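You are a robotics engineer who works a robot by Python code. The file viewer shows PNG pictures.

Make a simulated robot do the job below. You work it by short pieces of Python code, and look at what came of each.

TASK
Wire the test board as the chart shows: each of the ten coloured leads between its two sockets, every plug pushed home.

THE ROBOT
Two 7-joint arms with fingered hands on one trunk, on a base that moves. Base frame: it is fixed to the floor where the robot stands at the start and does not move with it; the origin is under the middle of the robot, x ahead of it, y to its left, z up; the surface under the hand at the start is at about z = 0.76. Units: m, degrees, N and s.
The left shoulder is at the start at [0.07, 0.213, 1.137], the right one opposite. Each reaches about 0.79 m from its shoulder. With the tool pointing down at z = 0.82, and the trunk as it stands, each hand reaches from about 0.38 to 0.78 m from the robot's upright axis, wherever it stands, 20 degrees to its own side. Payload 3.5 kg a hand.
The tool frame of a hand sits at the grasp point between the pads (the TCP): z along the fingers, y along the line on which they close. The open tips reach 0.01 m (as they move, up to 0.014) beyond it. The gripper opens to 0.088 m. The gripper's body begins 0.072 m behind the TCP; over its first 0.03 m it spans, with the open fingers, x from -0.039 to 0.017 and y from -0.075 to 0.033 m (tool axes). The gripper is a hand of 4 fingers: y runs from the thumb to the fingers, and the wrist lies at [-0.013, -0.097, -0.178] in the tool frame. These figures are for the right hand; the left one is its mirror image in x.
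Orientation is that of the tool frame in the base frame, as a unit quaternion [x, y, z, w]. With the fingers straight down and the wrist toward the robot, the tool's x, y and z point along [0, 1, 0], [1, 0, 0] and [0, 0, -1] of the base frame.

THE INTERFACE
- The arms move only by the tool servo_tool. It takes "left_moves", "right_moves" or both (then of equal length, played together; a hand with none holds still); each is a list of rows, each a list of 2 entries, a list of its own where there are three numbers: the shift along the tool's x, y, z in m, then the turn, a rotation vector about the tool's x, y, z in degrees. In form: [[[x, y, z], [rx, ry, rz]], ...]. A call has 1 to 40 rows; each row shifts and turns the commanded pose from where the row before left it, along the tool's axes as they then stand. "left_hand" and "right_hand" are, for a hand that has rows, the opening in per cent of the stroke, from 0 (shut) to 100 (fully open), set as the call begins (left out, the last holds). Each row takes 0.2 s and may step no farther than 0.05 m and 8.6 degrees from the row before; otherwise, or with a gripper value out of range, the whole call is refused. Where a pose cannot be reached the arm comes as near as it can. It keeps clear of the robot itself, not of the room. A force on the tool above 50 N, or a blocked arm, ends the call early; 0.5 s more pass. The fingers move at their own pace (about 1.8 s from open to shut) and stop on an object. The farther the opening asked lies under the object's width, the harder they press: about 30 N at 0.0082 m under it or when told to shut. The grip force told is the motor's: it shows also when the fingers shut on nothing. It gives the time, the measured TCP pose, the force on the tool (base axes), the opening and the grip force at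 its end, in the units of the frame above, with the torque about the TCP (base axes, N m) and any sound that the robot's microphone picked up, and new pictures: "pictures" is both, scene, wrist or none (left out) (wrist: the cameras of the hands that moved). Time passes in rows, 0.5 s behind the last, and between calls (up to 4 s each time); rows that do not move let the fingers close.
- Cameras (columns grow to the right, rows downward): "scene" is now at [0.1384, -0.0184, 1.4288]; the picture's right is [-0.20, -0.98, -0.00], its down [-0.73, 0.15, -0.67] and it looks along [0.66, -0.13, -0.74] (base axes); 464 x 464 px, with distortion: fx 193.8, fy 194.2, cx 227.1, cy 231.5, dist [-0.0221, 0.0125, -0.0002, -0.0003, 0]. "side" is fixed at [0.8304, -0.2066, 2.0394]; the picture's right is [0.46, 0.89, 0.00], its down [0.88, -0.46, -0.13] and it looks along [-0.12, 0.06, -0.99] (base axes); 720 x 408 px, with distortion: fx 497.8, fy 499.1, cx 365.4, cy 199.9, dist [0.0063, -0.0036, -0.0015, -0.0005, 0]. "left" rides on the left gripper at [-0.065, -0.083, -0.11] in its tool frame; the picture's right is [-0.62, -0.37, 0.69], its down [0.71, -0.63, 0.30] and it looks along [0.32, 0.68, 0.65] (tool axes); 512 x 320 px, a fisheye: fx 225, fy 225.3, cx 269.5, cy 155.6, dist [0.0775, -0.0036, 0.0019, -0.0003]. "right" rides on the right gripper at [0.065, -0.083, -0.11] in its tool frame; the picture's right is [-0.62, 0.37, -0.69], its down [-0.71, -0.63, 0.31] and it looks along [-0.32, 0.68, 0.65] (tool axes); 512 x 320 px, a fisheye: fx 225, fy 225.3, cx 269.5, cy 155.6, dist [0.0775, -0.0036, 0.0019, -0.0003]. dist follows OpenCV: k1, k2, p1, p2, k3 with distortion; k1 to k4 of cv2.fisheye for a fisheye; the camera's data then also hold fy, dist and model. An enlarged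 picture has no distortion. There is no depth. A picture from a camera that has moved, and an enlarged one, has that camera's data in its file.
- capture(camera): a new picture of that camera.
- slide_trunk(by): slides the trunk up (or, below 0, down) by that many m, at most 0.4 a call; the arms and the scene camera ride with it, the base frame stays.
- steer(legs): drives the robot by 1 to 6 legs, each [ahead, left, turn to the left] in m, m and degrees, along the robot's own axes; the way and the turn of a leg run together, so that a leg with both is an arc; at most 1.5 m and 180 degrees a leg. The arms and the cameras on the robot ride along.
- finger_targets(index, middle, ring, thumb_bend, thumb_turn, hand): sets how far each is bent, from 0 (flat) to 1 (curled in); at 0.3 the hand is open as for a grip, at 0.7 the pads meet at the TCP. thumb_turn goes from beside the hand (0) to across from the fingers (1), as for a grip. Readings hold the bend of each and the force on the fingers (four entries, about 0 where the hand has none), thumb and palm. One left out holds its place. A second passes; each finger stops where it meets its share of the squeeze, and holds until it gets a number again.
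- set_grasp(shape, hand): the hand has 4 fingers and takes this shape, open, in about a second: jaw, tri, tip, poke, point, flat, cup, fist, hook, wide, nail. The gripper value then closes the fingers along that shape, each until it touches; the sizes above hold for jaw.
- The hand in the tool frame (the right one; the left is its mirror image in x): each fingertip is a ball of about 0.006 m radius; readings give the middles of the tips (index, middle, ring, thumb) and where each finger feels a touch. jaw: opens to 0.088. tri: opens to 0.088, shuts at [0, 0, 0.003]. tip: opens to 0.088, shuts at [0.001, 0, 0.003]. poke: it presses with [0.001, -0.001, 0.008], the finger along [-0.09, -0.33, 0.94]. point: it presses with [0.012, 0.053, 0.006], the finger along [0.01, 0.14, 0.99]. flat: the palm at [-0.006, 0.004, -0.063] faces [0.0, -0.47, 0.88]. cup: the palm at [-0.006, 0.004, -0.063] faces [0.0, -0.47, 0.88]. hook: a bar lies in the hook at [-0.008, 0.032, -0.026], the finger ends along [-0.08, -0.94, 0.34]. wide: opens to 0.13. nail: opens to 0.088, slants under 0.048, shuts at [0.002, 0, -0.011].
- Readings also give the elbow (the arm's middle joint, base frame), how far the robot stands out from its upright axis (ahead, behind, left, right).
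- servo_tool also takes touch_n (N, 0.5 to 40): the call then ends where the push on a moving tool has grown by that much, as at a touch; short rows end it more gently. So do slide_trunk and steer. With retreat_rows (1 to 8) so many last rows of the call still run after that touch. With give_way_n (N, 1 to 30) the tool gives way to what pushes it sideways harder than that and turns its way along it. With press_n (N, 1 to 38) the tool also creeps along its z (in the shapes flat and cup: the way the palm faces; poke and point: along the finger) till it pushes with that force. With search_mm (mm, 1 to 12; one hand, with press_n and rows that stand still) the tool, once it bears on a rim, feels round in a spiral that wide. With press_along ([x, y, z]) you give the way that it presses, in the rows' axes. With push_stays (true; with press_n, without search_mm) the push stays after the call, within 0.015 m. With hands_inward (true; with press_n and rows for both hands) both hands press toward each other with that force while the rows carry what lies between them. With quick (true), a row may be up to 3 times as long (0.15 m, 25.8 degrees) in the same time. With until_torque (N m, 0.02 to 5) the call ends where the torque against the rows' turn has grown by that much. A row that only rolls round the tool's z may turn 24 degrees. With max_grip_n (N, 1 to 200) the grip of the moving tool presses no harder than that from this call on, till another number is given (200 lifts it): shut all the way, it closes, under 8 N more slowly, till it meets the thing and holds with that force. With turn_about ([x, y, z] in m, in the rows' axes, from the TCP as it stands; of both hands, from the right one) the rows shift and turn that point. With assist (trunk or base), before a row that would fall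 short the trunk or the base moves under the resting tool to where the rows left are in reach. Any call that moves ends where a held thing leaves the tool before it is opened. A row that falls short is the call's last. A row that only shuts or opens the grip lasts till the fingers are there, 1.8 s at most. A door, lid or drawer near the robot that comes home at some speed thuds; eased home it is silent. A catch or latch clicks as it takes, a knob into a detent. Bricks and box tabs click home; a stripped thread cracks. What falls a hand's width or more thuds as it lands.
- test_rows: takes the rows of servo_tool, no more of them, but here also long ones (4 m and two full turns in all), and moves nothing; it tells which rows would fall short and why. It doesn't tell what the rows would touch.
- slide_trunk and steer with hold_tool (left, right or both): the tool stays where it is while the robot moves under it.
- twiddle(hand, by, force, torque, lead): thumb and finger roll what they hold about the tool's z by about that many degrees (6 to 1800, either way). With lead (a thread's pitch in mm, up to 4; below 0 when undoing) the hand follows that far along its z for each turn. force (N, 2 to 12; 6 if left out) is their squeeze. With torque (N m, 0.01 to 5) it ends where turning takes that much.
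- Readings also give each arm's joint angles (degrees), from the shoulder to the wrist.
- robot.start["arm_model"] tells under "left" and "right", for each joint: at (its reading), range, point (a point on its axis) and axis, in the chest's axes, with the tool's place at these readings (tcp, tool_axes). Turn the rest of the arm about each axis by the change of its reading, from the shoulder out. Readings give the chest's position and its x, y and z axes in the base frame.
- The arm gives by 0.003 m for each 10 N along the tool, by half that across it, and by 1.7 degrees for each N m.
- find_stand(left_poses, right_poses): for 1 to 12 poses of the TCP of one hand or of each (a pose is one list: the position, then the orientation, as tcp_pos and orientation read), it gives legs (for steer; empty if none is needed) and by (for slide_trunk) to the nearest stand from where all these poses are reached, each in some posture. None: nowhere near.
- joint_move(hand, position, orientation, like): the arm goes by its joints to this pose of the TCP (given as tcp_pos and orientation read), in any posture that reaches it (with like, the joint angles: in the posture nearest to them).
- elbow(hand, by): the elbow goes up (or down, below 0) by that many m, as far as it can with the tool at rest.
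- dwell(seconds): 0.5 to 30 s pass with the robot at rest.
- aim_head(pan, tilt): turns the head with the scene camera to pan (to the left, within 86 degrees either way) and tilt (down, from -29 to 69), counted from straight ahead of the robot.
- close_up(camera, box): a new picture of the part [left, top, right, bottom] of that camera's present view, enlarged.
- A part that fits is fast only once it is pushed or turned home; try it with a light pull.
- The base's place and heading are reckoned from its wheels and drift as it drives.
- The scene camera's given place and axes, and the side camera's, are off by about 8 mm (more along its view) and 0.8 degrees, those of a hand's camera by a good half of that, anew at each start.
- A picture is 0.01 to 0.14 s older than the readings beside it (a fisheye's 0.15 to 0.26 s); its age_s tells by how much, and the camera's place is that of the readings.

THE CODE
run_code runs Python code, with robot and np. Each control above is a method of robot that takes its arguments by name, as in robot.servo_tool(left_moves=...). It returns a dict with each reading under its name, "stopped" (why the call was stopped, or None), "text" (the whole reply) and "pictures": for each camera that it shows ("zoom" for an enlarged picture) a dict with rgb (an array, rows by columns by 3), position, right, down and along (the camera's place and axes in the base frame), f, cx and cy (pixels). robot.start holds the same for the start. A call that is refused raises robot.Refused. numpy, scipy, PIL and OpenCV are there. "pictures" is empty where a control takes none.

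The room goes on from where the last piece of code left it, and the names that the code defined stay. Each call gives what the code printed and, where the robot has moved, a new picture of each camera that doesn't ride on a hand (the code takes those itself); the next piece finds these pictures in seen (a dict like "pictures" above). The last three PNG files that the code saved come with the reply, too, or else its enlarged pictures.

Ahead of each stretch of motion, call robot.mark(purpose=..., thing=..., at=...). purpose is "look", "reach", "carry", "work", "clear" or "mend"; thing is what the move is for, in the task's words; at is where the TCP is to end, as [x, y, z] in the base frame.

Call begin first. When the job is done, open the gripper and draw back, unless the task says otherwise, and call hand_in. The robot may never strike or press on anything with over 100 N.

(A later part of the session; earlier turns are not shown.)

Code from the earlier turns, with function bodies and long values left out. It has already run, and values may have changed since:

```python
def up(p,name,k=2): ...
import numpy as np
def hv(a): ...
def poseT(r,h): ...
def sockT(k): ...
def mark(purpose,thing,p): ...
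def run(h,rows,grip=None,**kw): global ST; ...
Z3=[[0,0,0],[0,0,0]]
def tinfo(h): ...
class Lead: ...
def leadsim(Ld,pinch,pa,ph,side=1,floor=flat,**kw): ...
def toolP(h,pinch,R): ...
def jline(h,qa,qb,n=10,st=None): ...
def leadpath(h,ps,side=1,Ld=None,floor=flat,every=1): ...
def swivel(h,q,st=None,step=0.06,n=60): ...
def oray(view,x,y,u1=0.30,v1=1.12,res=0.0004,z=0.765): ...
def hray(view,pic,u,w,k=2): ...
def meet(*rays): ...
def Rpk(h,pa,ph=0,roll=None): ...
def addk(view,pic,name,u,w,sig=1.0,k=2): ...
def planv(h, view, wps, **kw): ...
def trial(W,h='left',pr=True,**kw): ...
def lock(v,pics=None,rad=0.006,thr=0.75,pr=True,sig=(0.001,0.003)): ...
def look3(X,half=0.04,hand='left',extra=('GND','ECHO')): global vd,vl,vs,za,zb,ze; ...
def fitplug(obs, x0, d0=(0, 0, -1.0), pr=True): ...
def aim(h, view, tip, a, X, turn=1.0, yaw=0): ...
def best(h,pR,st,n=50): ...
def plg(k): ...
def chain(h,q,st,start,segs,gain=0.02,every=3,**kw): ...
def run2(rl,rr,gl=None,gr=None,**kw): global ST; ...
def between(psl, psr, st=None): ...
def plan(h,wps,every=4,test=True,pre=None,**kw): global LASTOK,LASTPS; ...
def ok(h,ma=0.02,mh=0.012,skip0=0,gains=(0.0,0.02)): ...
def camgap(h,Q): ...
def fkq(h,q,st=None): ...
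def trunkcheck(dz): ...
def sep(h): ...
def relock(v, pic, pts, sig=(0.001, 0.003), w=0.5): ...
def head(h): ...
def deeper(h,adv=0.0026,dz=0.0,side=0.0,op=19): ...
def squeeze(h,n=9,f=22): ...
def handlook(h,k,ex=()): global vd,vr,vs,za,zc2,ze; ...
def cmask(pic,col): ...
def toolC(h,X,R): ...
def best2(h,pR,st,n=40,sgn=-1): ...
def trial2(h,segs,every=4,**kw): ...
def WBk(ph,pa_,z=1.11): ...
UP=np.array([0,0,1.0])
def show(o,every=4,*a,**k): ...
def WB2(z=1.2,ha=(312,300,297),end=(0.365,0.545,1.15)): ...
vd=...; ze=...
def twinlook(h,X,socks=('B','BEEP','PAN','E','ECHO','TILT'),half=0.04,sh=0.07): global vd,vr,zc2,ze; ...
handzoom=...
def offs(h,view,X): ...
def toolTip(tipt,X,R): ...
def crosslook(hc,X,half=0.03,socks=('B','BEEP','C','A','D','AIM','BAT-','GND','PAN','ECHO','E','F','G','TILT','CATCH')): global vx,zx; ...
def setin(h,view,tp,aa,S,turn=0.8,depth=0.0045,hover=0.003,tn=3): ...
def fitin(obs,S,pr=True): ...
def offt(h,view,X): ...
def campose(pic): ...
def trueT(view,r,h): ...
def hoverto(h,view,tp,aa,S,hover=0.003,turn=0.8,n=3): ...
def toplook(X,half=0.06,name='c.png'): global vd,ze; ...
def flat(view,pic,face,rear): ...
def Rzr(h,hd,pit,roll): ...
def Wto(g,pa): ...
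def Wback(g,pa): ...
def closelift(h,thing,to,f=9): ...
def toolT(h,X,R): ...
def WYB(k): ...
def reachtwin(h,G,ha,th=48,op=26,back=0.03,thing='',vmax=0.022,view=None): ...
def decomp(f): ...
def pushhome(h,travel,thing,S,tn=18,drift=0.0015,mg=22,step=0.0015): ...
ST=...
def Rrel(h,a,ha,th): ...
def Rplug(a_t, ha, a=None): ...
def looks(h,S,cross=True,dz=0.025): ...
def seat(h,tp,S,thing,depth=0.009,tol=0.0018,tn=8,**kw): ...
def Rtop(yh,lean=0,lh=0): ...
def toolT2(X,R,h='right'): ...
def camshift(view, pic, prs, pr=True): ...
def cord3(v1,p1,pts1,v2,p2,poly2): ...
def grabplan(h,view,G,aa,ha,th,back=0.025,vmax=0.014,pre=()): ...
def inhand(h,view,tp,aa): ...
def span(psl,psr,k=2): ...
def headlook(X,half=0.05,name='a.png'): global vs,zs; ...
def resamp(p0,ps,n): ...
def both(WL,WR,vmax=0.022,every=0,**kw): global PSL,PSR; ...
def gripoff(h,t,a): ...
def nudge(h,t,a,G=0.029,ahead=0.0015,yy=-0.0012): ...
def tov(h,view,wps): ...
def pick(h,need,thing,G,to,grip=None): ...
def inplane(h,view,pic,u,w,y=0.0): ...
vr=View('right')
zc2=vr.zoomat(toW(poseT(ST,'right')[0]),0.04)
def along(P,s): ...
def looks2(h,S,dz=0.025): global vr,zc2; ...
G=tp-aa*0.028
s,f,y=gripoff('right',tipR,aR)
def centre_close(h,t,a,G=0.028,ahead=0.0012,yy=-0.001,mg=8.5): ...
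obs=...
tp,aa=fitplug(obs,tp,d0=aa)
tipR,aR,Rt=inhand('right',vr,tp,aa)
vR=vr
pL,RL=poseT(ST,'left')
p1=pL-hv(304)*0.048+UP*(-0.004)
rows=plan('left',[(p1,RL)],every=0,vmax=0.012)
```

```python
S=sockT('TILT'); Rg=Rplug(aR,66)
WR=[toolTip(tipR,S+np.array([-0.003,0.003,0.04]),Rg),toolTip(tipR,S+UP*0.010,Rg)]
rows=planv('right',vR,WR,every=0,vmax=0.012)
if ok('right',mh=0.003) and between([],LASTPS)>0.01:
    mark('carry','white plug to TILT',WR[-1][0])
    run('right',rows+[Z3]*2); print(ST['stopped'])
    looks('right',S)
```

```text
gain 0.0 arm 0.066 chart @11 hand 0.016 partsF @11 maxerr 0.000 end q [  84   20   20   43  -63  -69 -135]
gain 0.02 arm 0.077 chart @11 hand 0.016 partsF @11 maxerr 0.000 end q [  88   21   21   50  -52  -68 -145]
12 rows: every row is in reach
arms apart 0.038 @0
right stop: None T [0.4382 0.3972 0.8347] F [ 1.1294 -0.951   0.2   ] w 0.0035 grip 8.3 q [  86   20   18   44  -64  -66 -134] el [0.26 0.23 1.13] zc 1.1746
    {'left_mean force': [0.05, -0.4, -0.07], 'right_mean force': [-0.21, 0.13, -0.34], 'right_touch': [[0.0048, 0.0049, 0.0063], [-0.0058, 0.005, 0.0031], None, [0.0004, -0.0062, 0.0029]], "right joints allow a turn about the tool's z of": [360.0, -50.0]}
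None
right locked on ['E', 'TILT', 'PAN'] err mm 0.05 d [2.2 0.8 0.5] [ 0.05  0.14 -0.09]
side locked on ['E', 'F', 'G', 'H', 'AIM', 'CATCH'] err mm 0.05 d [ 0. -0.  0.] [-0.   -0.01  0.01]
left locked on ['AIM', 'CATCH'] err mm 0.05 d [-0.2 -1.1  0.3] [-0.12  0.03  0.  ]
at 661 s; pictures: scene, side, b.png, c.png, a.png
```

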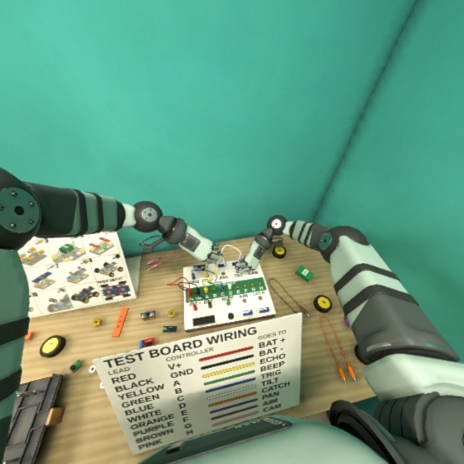

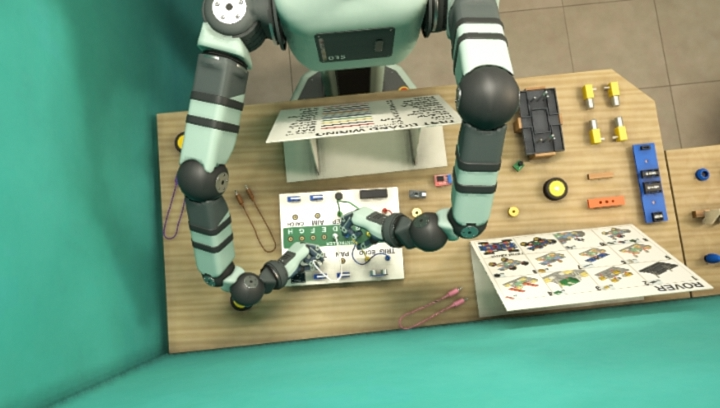

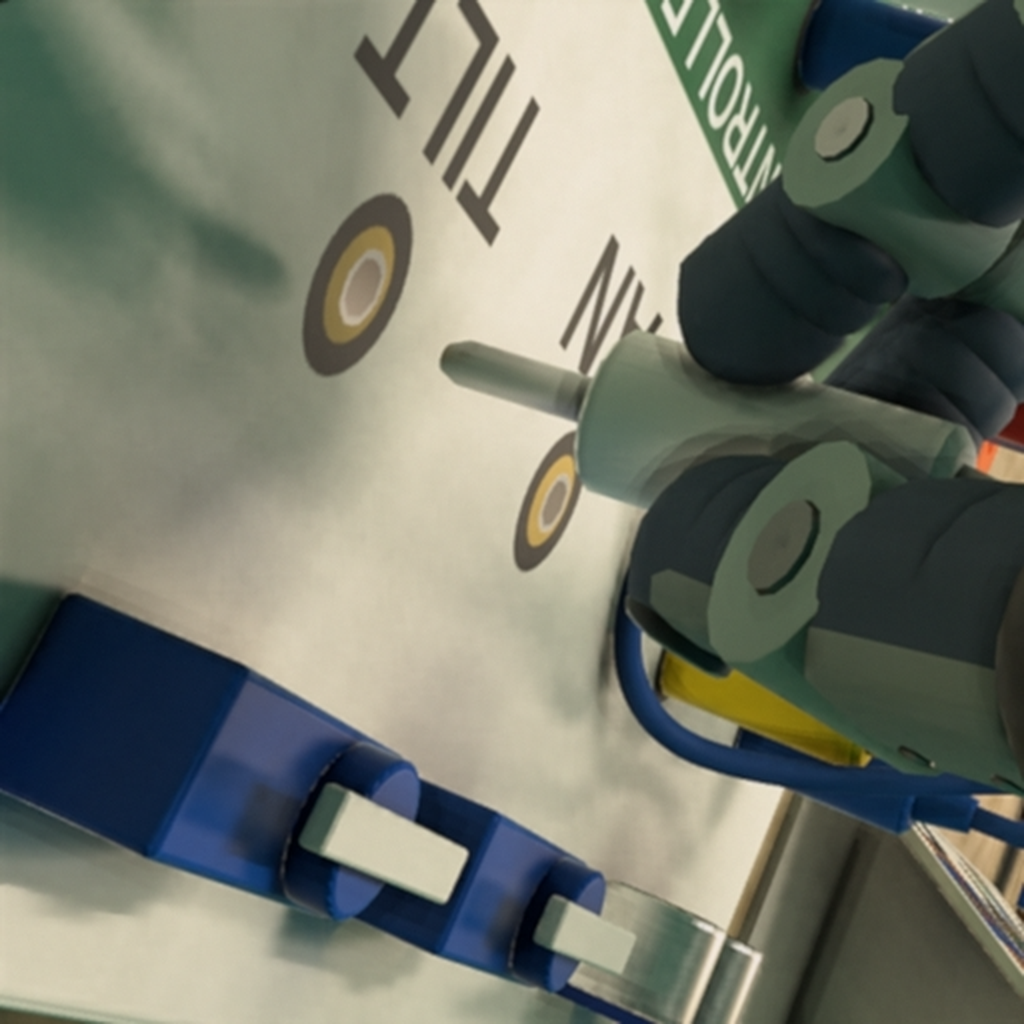

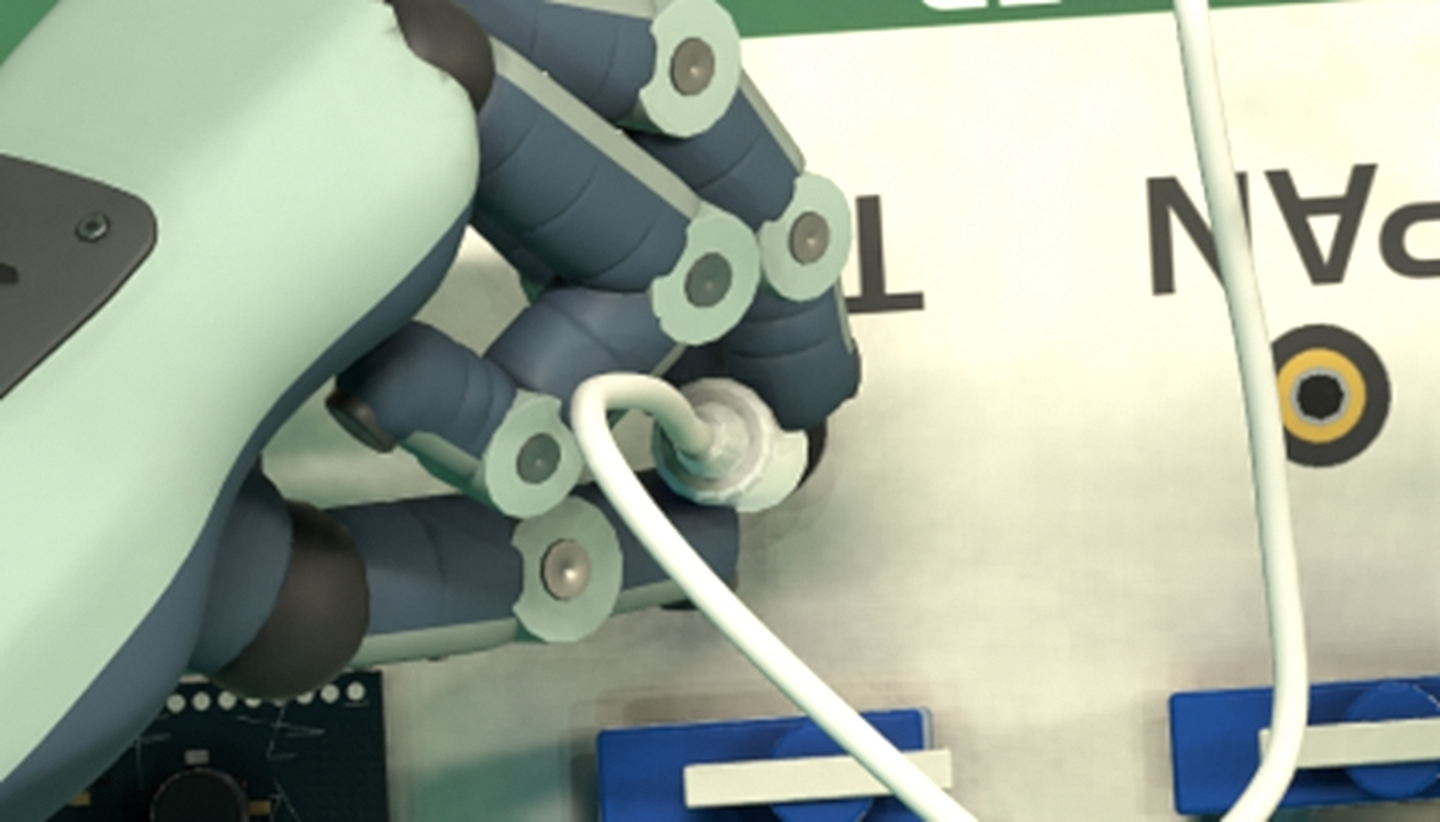

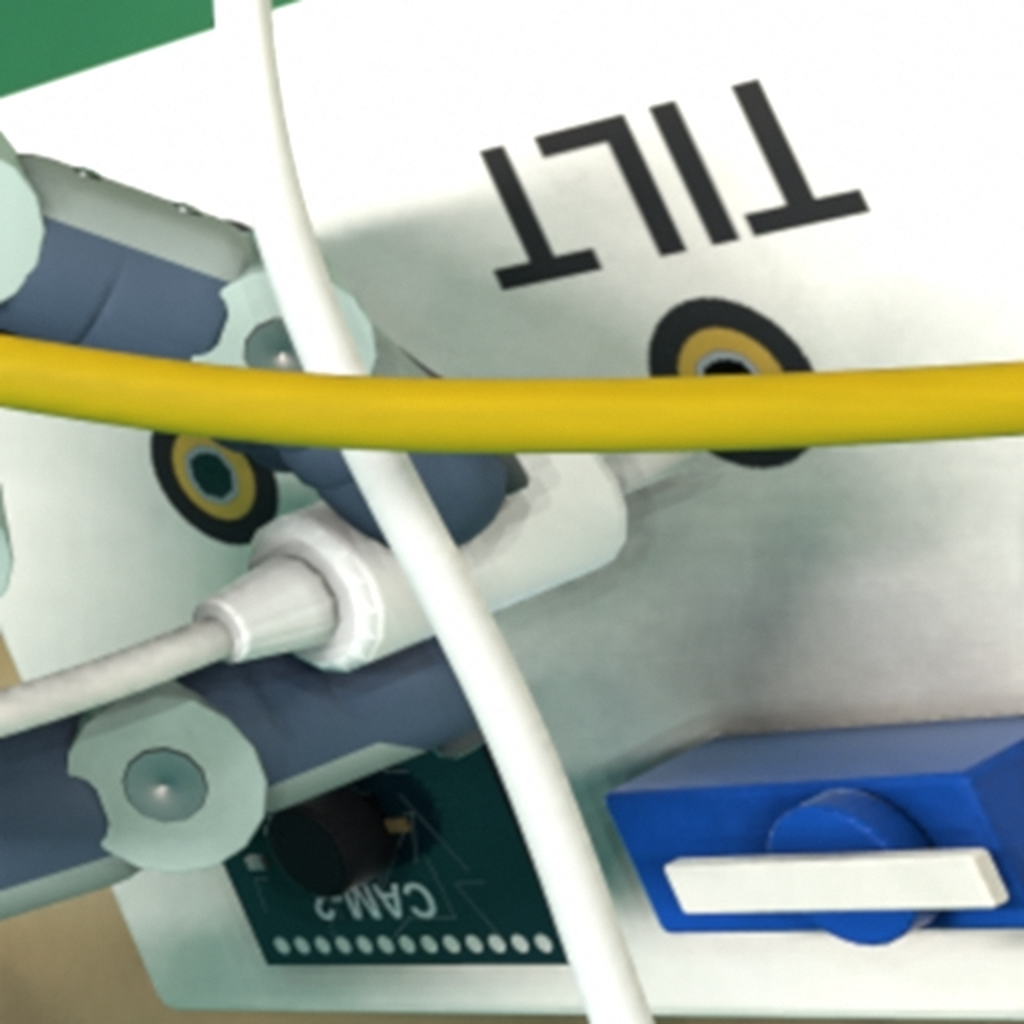

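```python
import inspect
for n in ['fitplug','hoverto','seat','pushhome','looks','looks2','relock','inhand','grabplan','centre_close','pick']:
    print('=====',n)
    try: print(decomp(globals()[n]))
    except Exception as e: print(e)
```

```text
===== fitplug
v=each(obs)#0; pic=each(obs)#1; k=each(obs)#2; u=each(obs)#3; w=each(obs)#4;   append ([k]+hray(v,pic,u,w)); <JUMP_BACKWARD to L1>; obs; w=w; u=u; k=k; pic=pic; v=v; rs=[]; k=each(rs)#0; o=each(rs)#1; d=each(rs)#2;   append [k,toT(o),(RT.T@d)]; <JUMP_BACKWARD to L3>; rs; d=d; o=o; k=k; rs=[]; d0=np.array(d0,float); d0=(d0/=np.linalg.norm(d0)); <MAKE_FUNCTION >; <SET_FUNCTION_ATTRIBUTE closure>; res=<code>; s=least_squares(res,np.r_[[x0,0,0,0]],(([0.001]*3)+([0.05]*3)) kw('x_scale',)); a=(rv(s.x[3:None])@d0); IF_FALSE pr ->914; print('plug tip',np.round(s.x[None:3],4),'dir',np.round(a,3),('tilt %.1f'%np.degrees(np.arccos(-a[2]))),('heading %.0f'%np.degrees(np.arctan2(a[1],a[0]))),('max res mm %.2f'%(1000*np.abs(s.fun).max()))); return [s.x[None:3],a]; <SWAP>; [d0,rs]; <SWAP>; w=?; u=?; k=?; pic=?; v=?; <RERAISE >; <SWAP>; ?; <SWAP>; d=?; o=?; k=?; <RERAISE >
===== hoverto
p0=poseT(ST,h)#0; R0=poseT(ST,h)#1; pt_=trueT(view,ST,h)#0; Rt=trueT(view,ST,h)#1; ax=np.cross(aa,-UP); s=np.linalg.norm(ax); M=rv((((ax/max(s,1e-09))*np.arcsin(min(s,1)))*turn)); p1=((S+(hover*UP))+(M@(pt_-tp))); d=(p1-pt_); i=each(range(n));   append [(p0+np.r_[[(d[None:2]*min(1,((i+1)/(n-0.9)))),((d[2]*(i+1))/n)]]),slerp(R0,(M@R0),min(1,((i+1)/(n-0.9))))]; <JUMP_BACKWARD to L1>; range(n); ps=[]; i=i; print('move',np.round((d*1000),1)); return torows(p0,R0,ps); <SWAP>; ?; <SWAP>; i=?; <RERAISE >
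===== seat
e=(S-tp); print('offset mm',np.round((e*1000),1)); IF_FALSE (np.linalg.norm(e[None:2])bool(>)tol) ->180; print('NOT SET'); return False; L=((-e[2]+depth)-0.0003); n=int(np.ceil((L/0.0015))); mark('work',thing,(S+(UP*0.023))); <BUILD_MAP >; <DICT_MERGE >; <CALL_FUNCTION_EX >; kw; tinfo(h); return True
===== pushhome
n=int(np.ceil((travel/step))); b=-hv(head(h)); mark('work',thing,(S+(UP*0.015))); run(h,([Z3]+rel(h,([(((-UP*travel)/n)+((b*drift)/n))]*n))),0,mg,tn kw('grip', 'max_grip_n', 'touch_n')); print('HEARD',ST.get('heard')); tinfo(h); return None
===== looks
handzoom(h,(S+(UP*(dz+0.005))),0.04); IF_FALSE cross ->128; crosslook(OTHER[h],(S+(UP*dz)),0.035); return None; return None
===== looks2
vr=View(h); f=vr.fix(vr.full); k=each(('C', 'D', 'E', 'F', 'G', 'H', 'PAN', 'TILT', 'CAM', 'AIM', 'CATCH')); IF_FALSE (k in DONE) ->128; <JUMP_BACKWARD to L1>; px=np.ravel(proj(f,sockW(k))); IF_FALSE (15bool(<)px[0]) ->246; IF_TRUE (px[0]bool(<)497) ->244; <JUMP_BACKWARD to L1>; <JUMP_FORWARD to L5>; ('C', 'D', 'E', 'F', 'G', 'H', 'PAN', 'TILT', 'CAM', 'AIM', 'CATCH'); <JUMP_BACKWARD to L1>; IF_FALSE (15bool(<)px[1]) ->290; IF_TRUE (px[1]bool(<)305) ->288; <JUMP_BACKWARD to L1>; <JUMP_FORWARD to L8>; ?; <JUMP_BACKWARD to L1>; vr.zoomat(sockW(k),0.025); <JUMP_BACKWARD to L1>; ?; zc2=vr.zoomat(toW((S+(UP*(dz+0.005)))),0.04); lock(vr); up(zc2,'b.png',2); crosslook(OTHER[h],(S+(UP*dz)),0.035); return None
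===== relock
k=each(pts.items())#0; u_=each(pts.items())#1#0; w_=each(pts.items())#1#1; addk(v,pic,k,u_,w_,w); <JUMP_BACKWARD to L1>; pts.items(); n=each(v.obs)#0; each(v.obs)#1; _=each(v.obs)#2;   append sockW(n); <JUMP_BACKWARD to L3>; v.obs; _=_; n=n; P=np.array([]); _=each(v.obs)#0; a=each(v.obs)#1; _=each(v.obs)#2;   append a; <JUMP_BACKWARD to L5>; v.obs; a=a; _=_; D=np.array([]); each(v.obs)#0; _=each(v.obs)#1; s=each(v.obs)#2;   append s; <JUMP_BACKWARD to L7>; v.obs; s=s; _=_; S=np.array([]); <MAKE_FUNCTION >; <SET_FUNCTION_ATTRIBUTE closure>; res=<code>; <STORE_ATTR d>; <BUILD_MAP >; k=each(k); <MAP_ADD >; <JUMP_BACKWARD to L9>; np.round((((proj(v.fix(pic),sockW(k))[0]*2)+0.5)-pts[k]),1).tolist(); k=k; 'relock'(v.cam,np.round((v.d[None:3]*1000),1),np.round(np.degrees(v.d[3:None]),2),pts,k); return None; v; _=[D,P,S,sig,v]; n=least_squares(res,v.d,0.001,'soft_l1',2 kw('x_scale', 'loss', 'f_scale')).x; <RERAISE >; <SWAP>; print; <SWAP>; a=?; _=?; <RERAISE >; <SWAP>; ?; <SWAP>; s=?; _=?; <RERAISE >; <SWAP>; ?; <SWAP>; k=?; <RERAISE >
===== inhand
pt_=trueT(view,ST,h)#0; Rt=trueT(view,ST,h)#1; t=(Rt.T@(tp-pt_)); a=(Rt.T@aa); print('in tool',t,a,('th %.1f'%np.degrees(np.arccos(a[2])))); return [t,a,Rt]
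===== grabplan
R=Rrel(h,aa,ha,th)#0; n=Rrel(h,aa,ha,th)#1; W=(list(pre)+[toolT(h,((G-(n*back))+(UP*0.002)),R),toolT(h,G,R)]); return planv(h,view,W,0,vmax kw('every', 'vmax'))
===== centre_close
s=gripoff(h,t,a)#0; f=gripoff(h,t,a)#1; y=gripoff(h,t,a)#2; IF_TRUE (abs((f-ahead))bool(>)0.0013) ->134; IF_TRUE (abs((s-G))bool(>)0.002) ->134; IF_FALSE (abs((y-yy))bool(>)0.003) ->196; run(h,(nudge(h,t,a,G,ahead,yy)+[Z3])); run(h,([Z3]*7),0,mg kw('max_grip_n',)); tinfo(h); return None
===== pick
mark('reach',thing,(G+(UP*0.003))); dz=-need[2]; zs_=(([((dz-0.008)/3)]*3)+[]+(0.003, 0.002, 0.0015, 0.001, 0.001, 0.001, 0.001, 0.001)); z=each(zs_);   append [0,0,-z]; <JUMP_BACKWARD to L1>; zs_; steps=[]; z=z; steps[0][0]=need[0]; steps[0][1]=need[1]; run(h,rel(h,steps),grip,2.5 kw('touch_n',)); tinfo(h); R=poseT(ST,h)[1]; run(h,([Z3]*8),0,5,2.2,list((R.T@-UP)) kw('max_grip_n', 'press_n', 'press_along')); tinfo(h); ff=ST[(h+'_finger forces')]; IF_FALSE (min(ff[0],ff[1],ff[4])bool(<)0.8) ->502; print('WEAK GRIP'); return False; mark('carry',thing,to); run(h,(rel(h,[[]+(0, 0, 0.002),[]+(0, 0, 0.003),[]+(0, 0, 0.005)])+[Z3]),6.5 kw('max_grip_n',)); tinfo(h); ff=ST[(h+'_finger forces')]; return (min(ff[0],ff[1],ff[4])>1.2); <SWAP>; ?; <SWAP>; z=?; <RERAISE >
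at 661 s; pictures: none, as the robot has not moved
```

View /tmp

```text
4.0K	/tmp
```

```python
import os
print(os.getcwd(), os.listdir('.')[:40])
relock(vx,zx,{'TILT':(731,381)})
tp,aa=fitplug([(vr,zc2,'tip',441,359),(vr,zc2,'face',612,411),(vd,ze,'rear',716,442),(vx,zx,'rear',317,588),(vx,zx,'boot',220,630)],S+UP*0.01)
print(S, (tp-S)*1000)
up(zx,'a.png',2);up(zc2,'b.png',2);up(ze,'c.png',2)
```

```text
/workdir/runs/start0 ['lk.py', 'fp.py', 'now.json', '.link', 'rod.py', 'mot.py', '.new', 'pl.py', 'a.png', 'two.py', '.mark', 'c.png', 'ph.py', 'cm.py', 'kin.py', '.shown', 'rl.py', 'cal.py', 'printed.txt', 'ba.py', 'jp.py', 'cg.py', 'pics', 'b.png']
relock left [-0.3 -1.2  0.3] [-0.13  0.01 -0.02] {'TILT': [0.4, -0.0]}
plug tip [0.4429 0.4024 0.8057] dir [ 0.052  0.031 -0.998] tilt 3.5 heading 31 max res mm 0.43
[0.4399 0.4009 0.7975] [2.9599 1.4567 8.1519]
at 661 s; pictures: a.png, b.png, c.png
```

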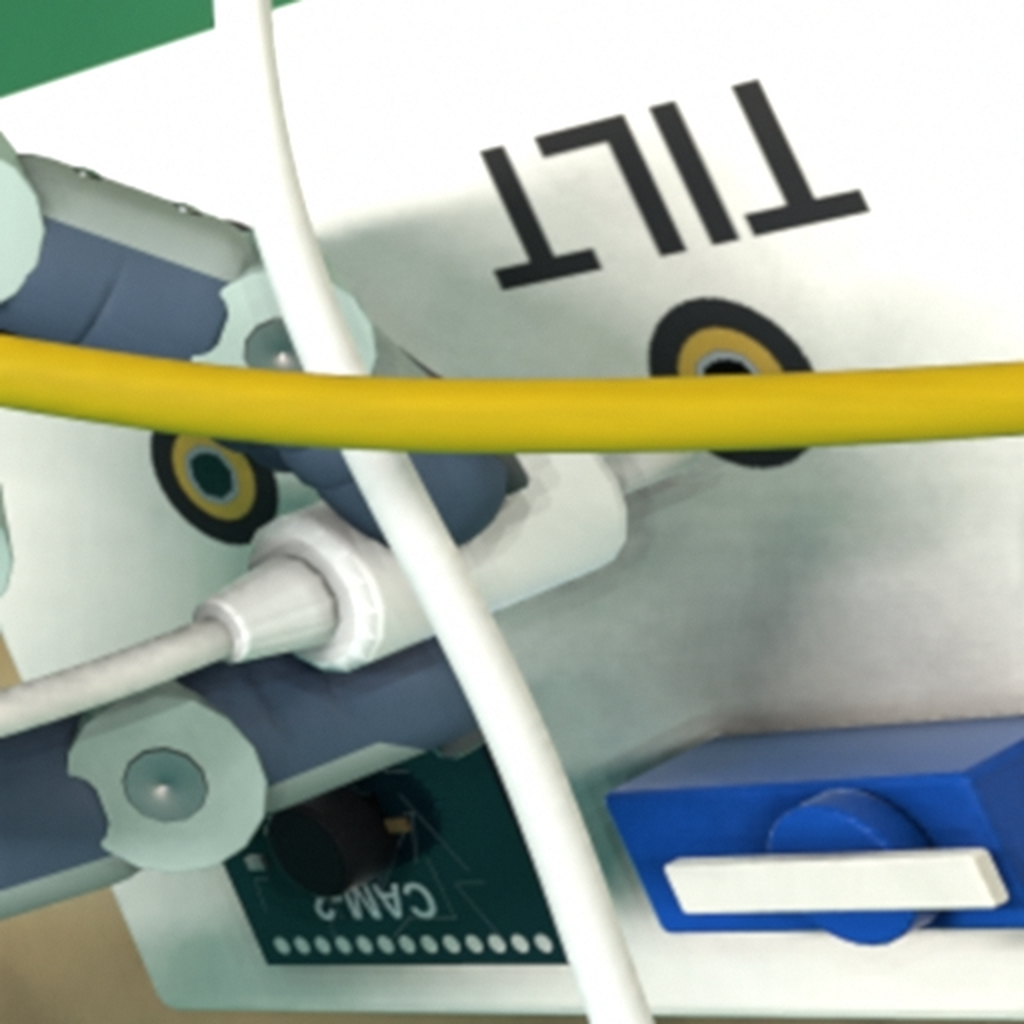

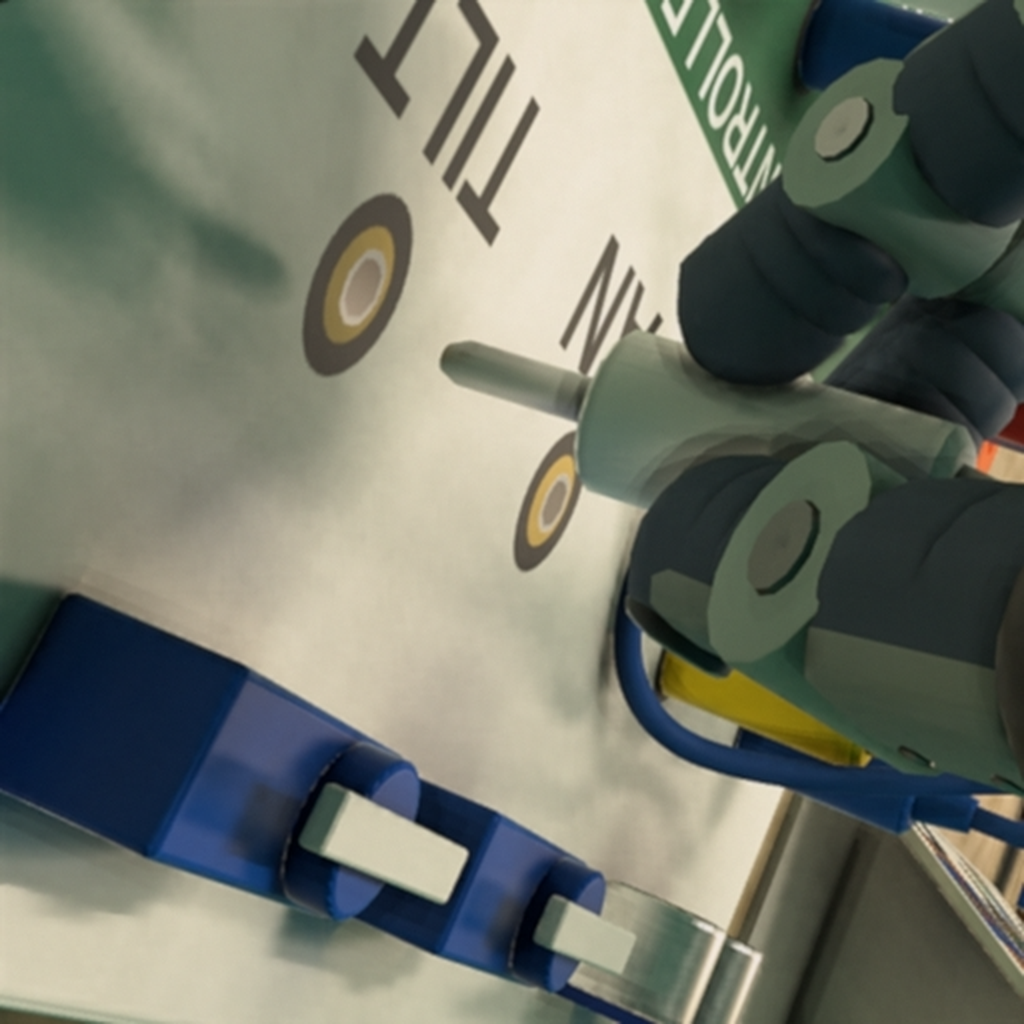

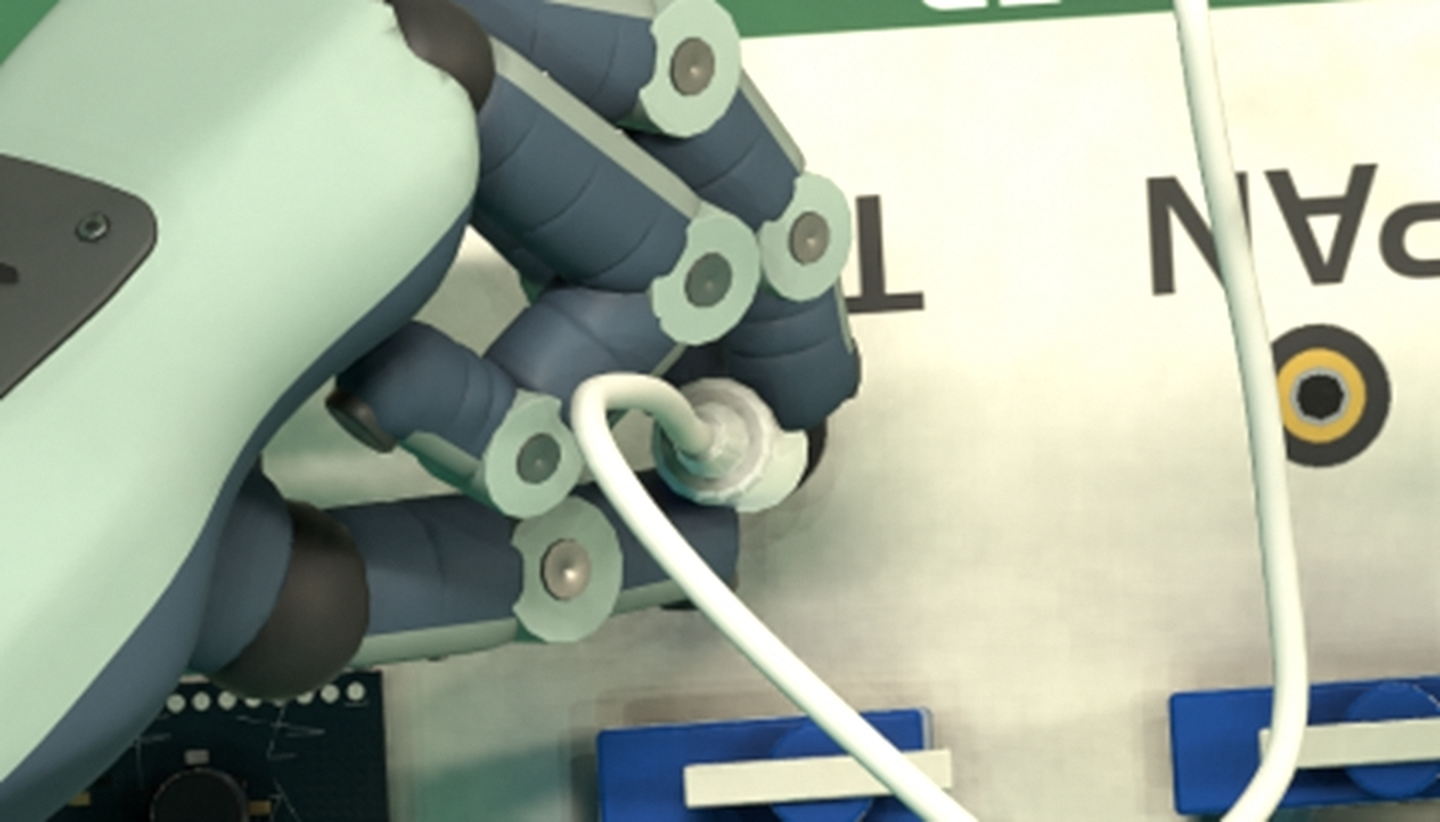

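```python
mark('carry','white plug to TILT',S+UP*0.03)
run('right',hoverto('right',vr,tp,aa,S,hover=0.003)+[Z3]*2)
print(ST['stopped']); tinfo('right')
looks('right',S,dz=0.018)
```

```text
move [-1.7 -0.7 -5. ]
right stop: None T [0.4366 0.3988 0.8304] F [-0.0387 -0.4455  0.1   ] w 0.0033 grip 8.9 q [  85   20   20   43  -62  -70 -134] el [0.26 0.23 1.12] zc 1.1746
    {'left_mean force': [-0.02, 0.23, 0.0], 'right_mean force': [-0.05, -0.37, -0.17], 'right_touch': [[0.0055, 0.0028, 0.0051], [-0.0066, 0.0051, 0.0027], None, [-0.0012, -0.0053, 0.0027]], "right joints allow a turn about the tool's z of": [360.0, -60.0]}
None
  pinch [0.4379 0.4011 0.8274] ff [2.1, 6.3, 0.1, 0.1, 8.2, 0.0] tips [0.0077, 0.0055, 0.0026] [0.0, -0.0104, 0.0036] touch [[0.0055, 0.0028, 0.0051], [-0.0066, 0.0051, 0.0027], None, [-0.0012, -0.0053, 0.0027]] depth [0.0075, -0.0022, None, 0.0012]
right locked on ['E', 'TILT', 'PAN'] err mm 0.04 d [2.4 0.5 1.3] [ 0.07  0.04 -0.01]
side locked on ['E', 'F', 'G', 'H', 'AIM', 'CATCH', 'PAN'] err mm 0.23 d [-0.1 -0.1 -0.9] [-0.01  0.   -0.01]
left locked on ['AIM', 'CATCH'] err mm 0.06 d [-0.3 -1.2  0.4] [-0.11  0.04  0.  ]
at 662 s; pictures: scene, side, b.png, c.png, a.png
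```

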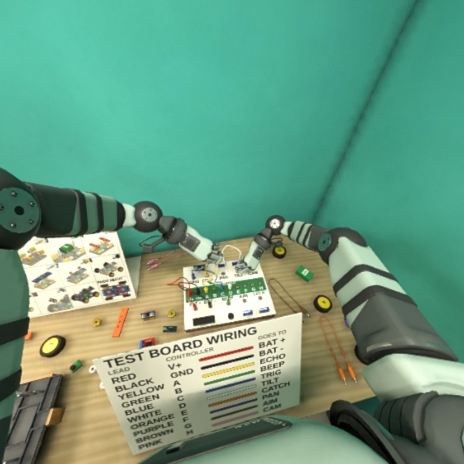

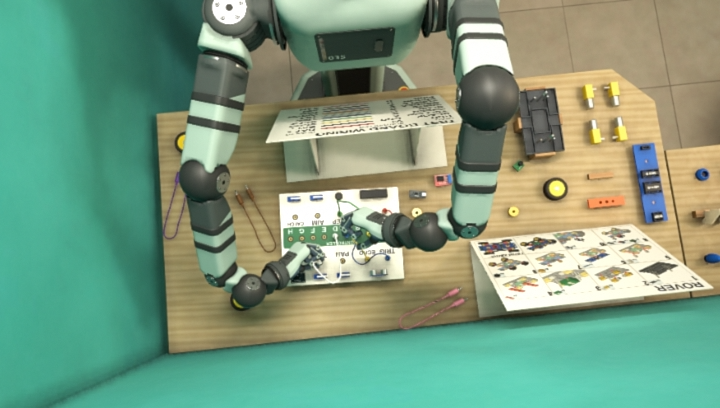

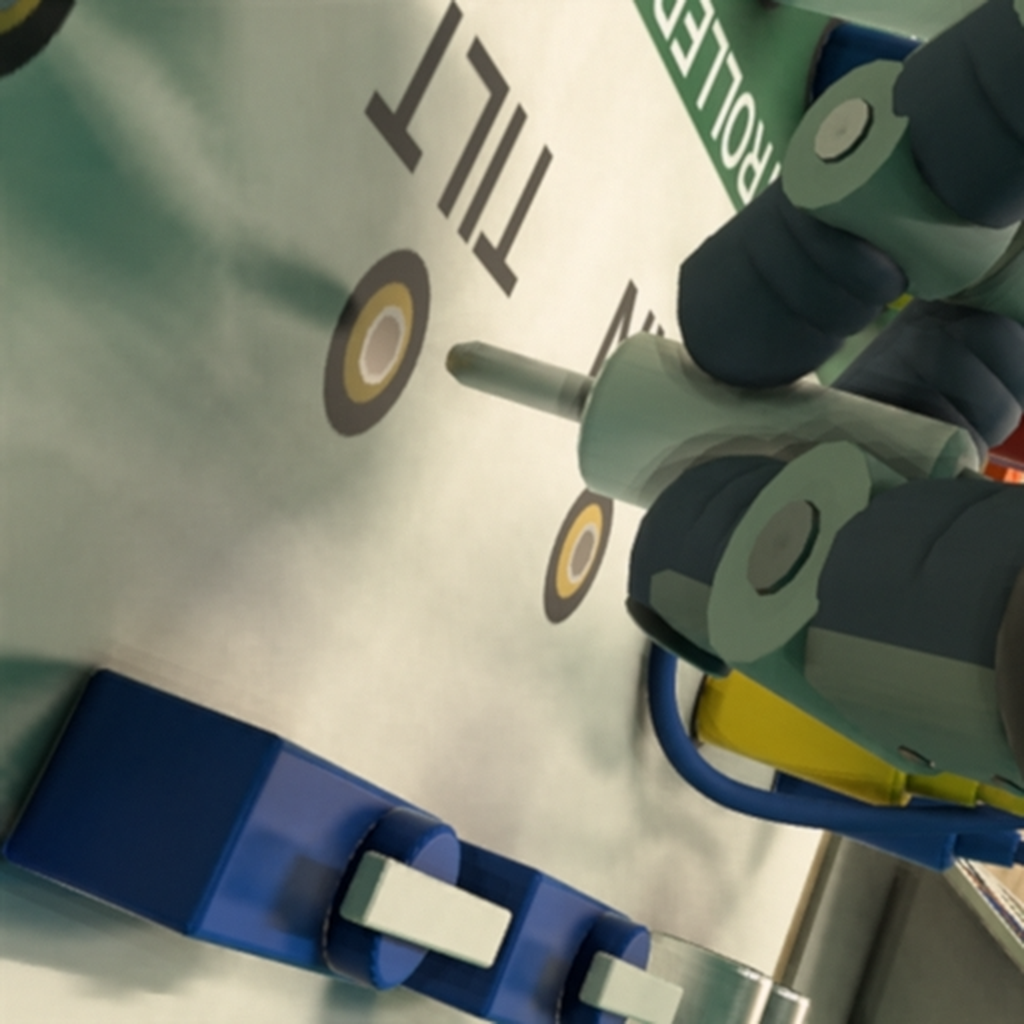

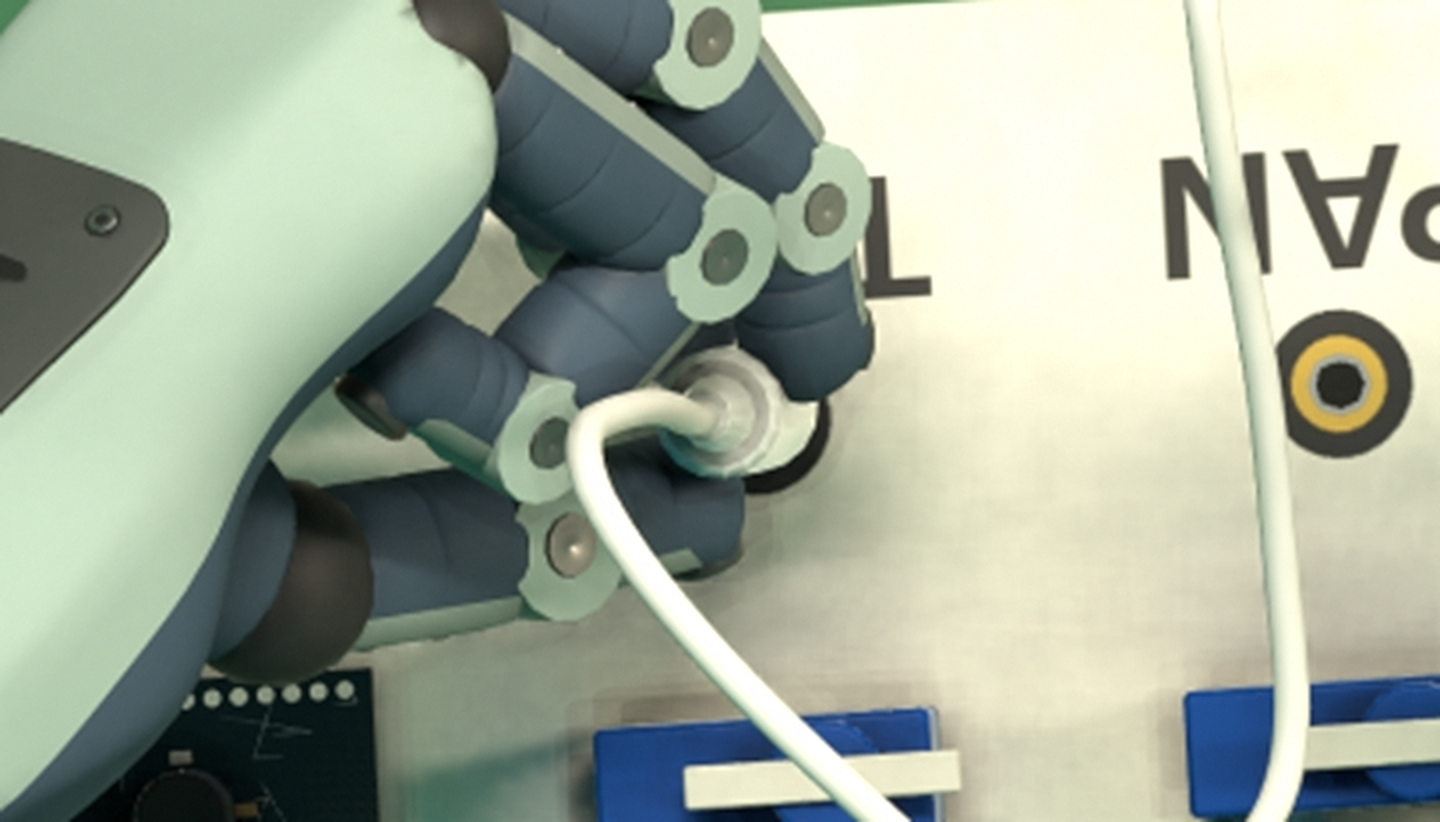

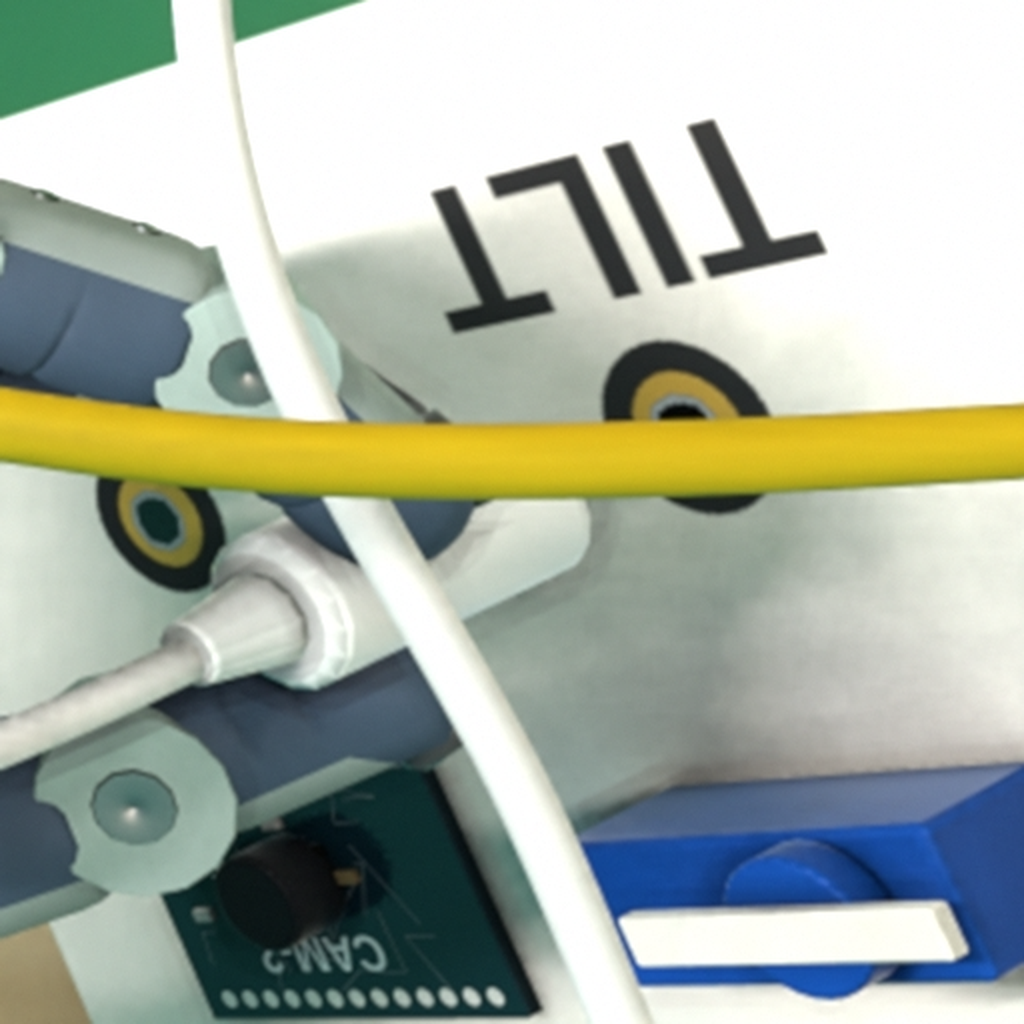

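```python
relock(vx,zx,{'TILT':(686,426)})
tp,aa=fitplug([(vr,zc2,'tip',446,359),(vr,zc2,'face',615,411),(vd,ze,'rear',722,412),(vx,zx,'rear',284,607),(vx,zx,'boot',187,654)],S+UP*0.003)
print((tp-S)*1000)
if seat('right',tp,S,'white plug into TILT',depth=0.010,tol=0.0022):
    print(ST['stopped'], ST.get('heard'))
    handzoom('right',S+UP*0.015,0.04)
```

```text
relock left [-0.5 -1.4  0.1] [-0.13  0.02 -0.02] {'TILT': [0.2, 0.3]}
plug tip [0.4396 0.4013 0.803 ] dir [ 0.006  0.001 -1.   ] tilt 0.3 heading 9 max res mm 0.65
[-0.3301  0.4025  5.4611]
offset mm [ 0.3 -0.4 -5.5]
right stop: None T [0.4363 0.3949 0.8177] F [0.3157 0.0175 3.6   ] w 0.0036 grip 8.9 q [  81   20   23   40  -59  -72 -136] el [0.26 0.23 1.11] zc 1.1742
    {'right_touch': [[0.0043, 0.0021, 0.0043], [-0.0073, 0.0043, 0.002], None, [-0.0028, -0.0056, 0.0031]], "right joints allow a turn about the tool's z of": [360.0, -60.0]}
  pinch [0.4375 0.3972 0.8147] ff [2.6, 8.1, 0.0, 0.0, 9.2, 0.0] tips [0.0065, 0.0034, 0.0025] [-0.0008, -0.0101, 0.0024] touch [[0.0043, 0.0021, 0.0043], [-0.0073, 0.0043, 0.002], None, [-0.0028, -0.0056, 0.0031]] depth [0.0061, -0.0032, None, 0.0005]
None None
right locked on ['E'] err mm 0.01 d [1.7 0.4 0.6] [ 0.06 -0.03 -0.14]
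side locked on ['E', 'F', 'G', 'H', 'AIM', 'CATCH', 'PAN'] err mm 0.06 d [0.  0.  0.1] [-0.   -0.01  0.  ]
at 665 s; pictures: scene, side, b.png, c.png
```

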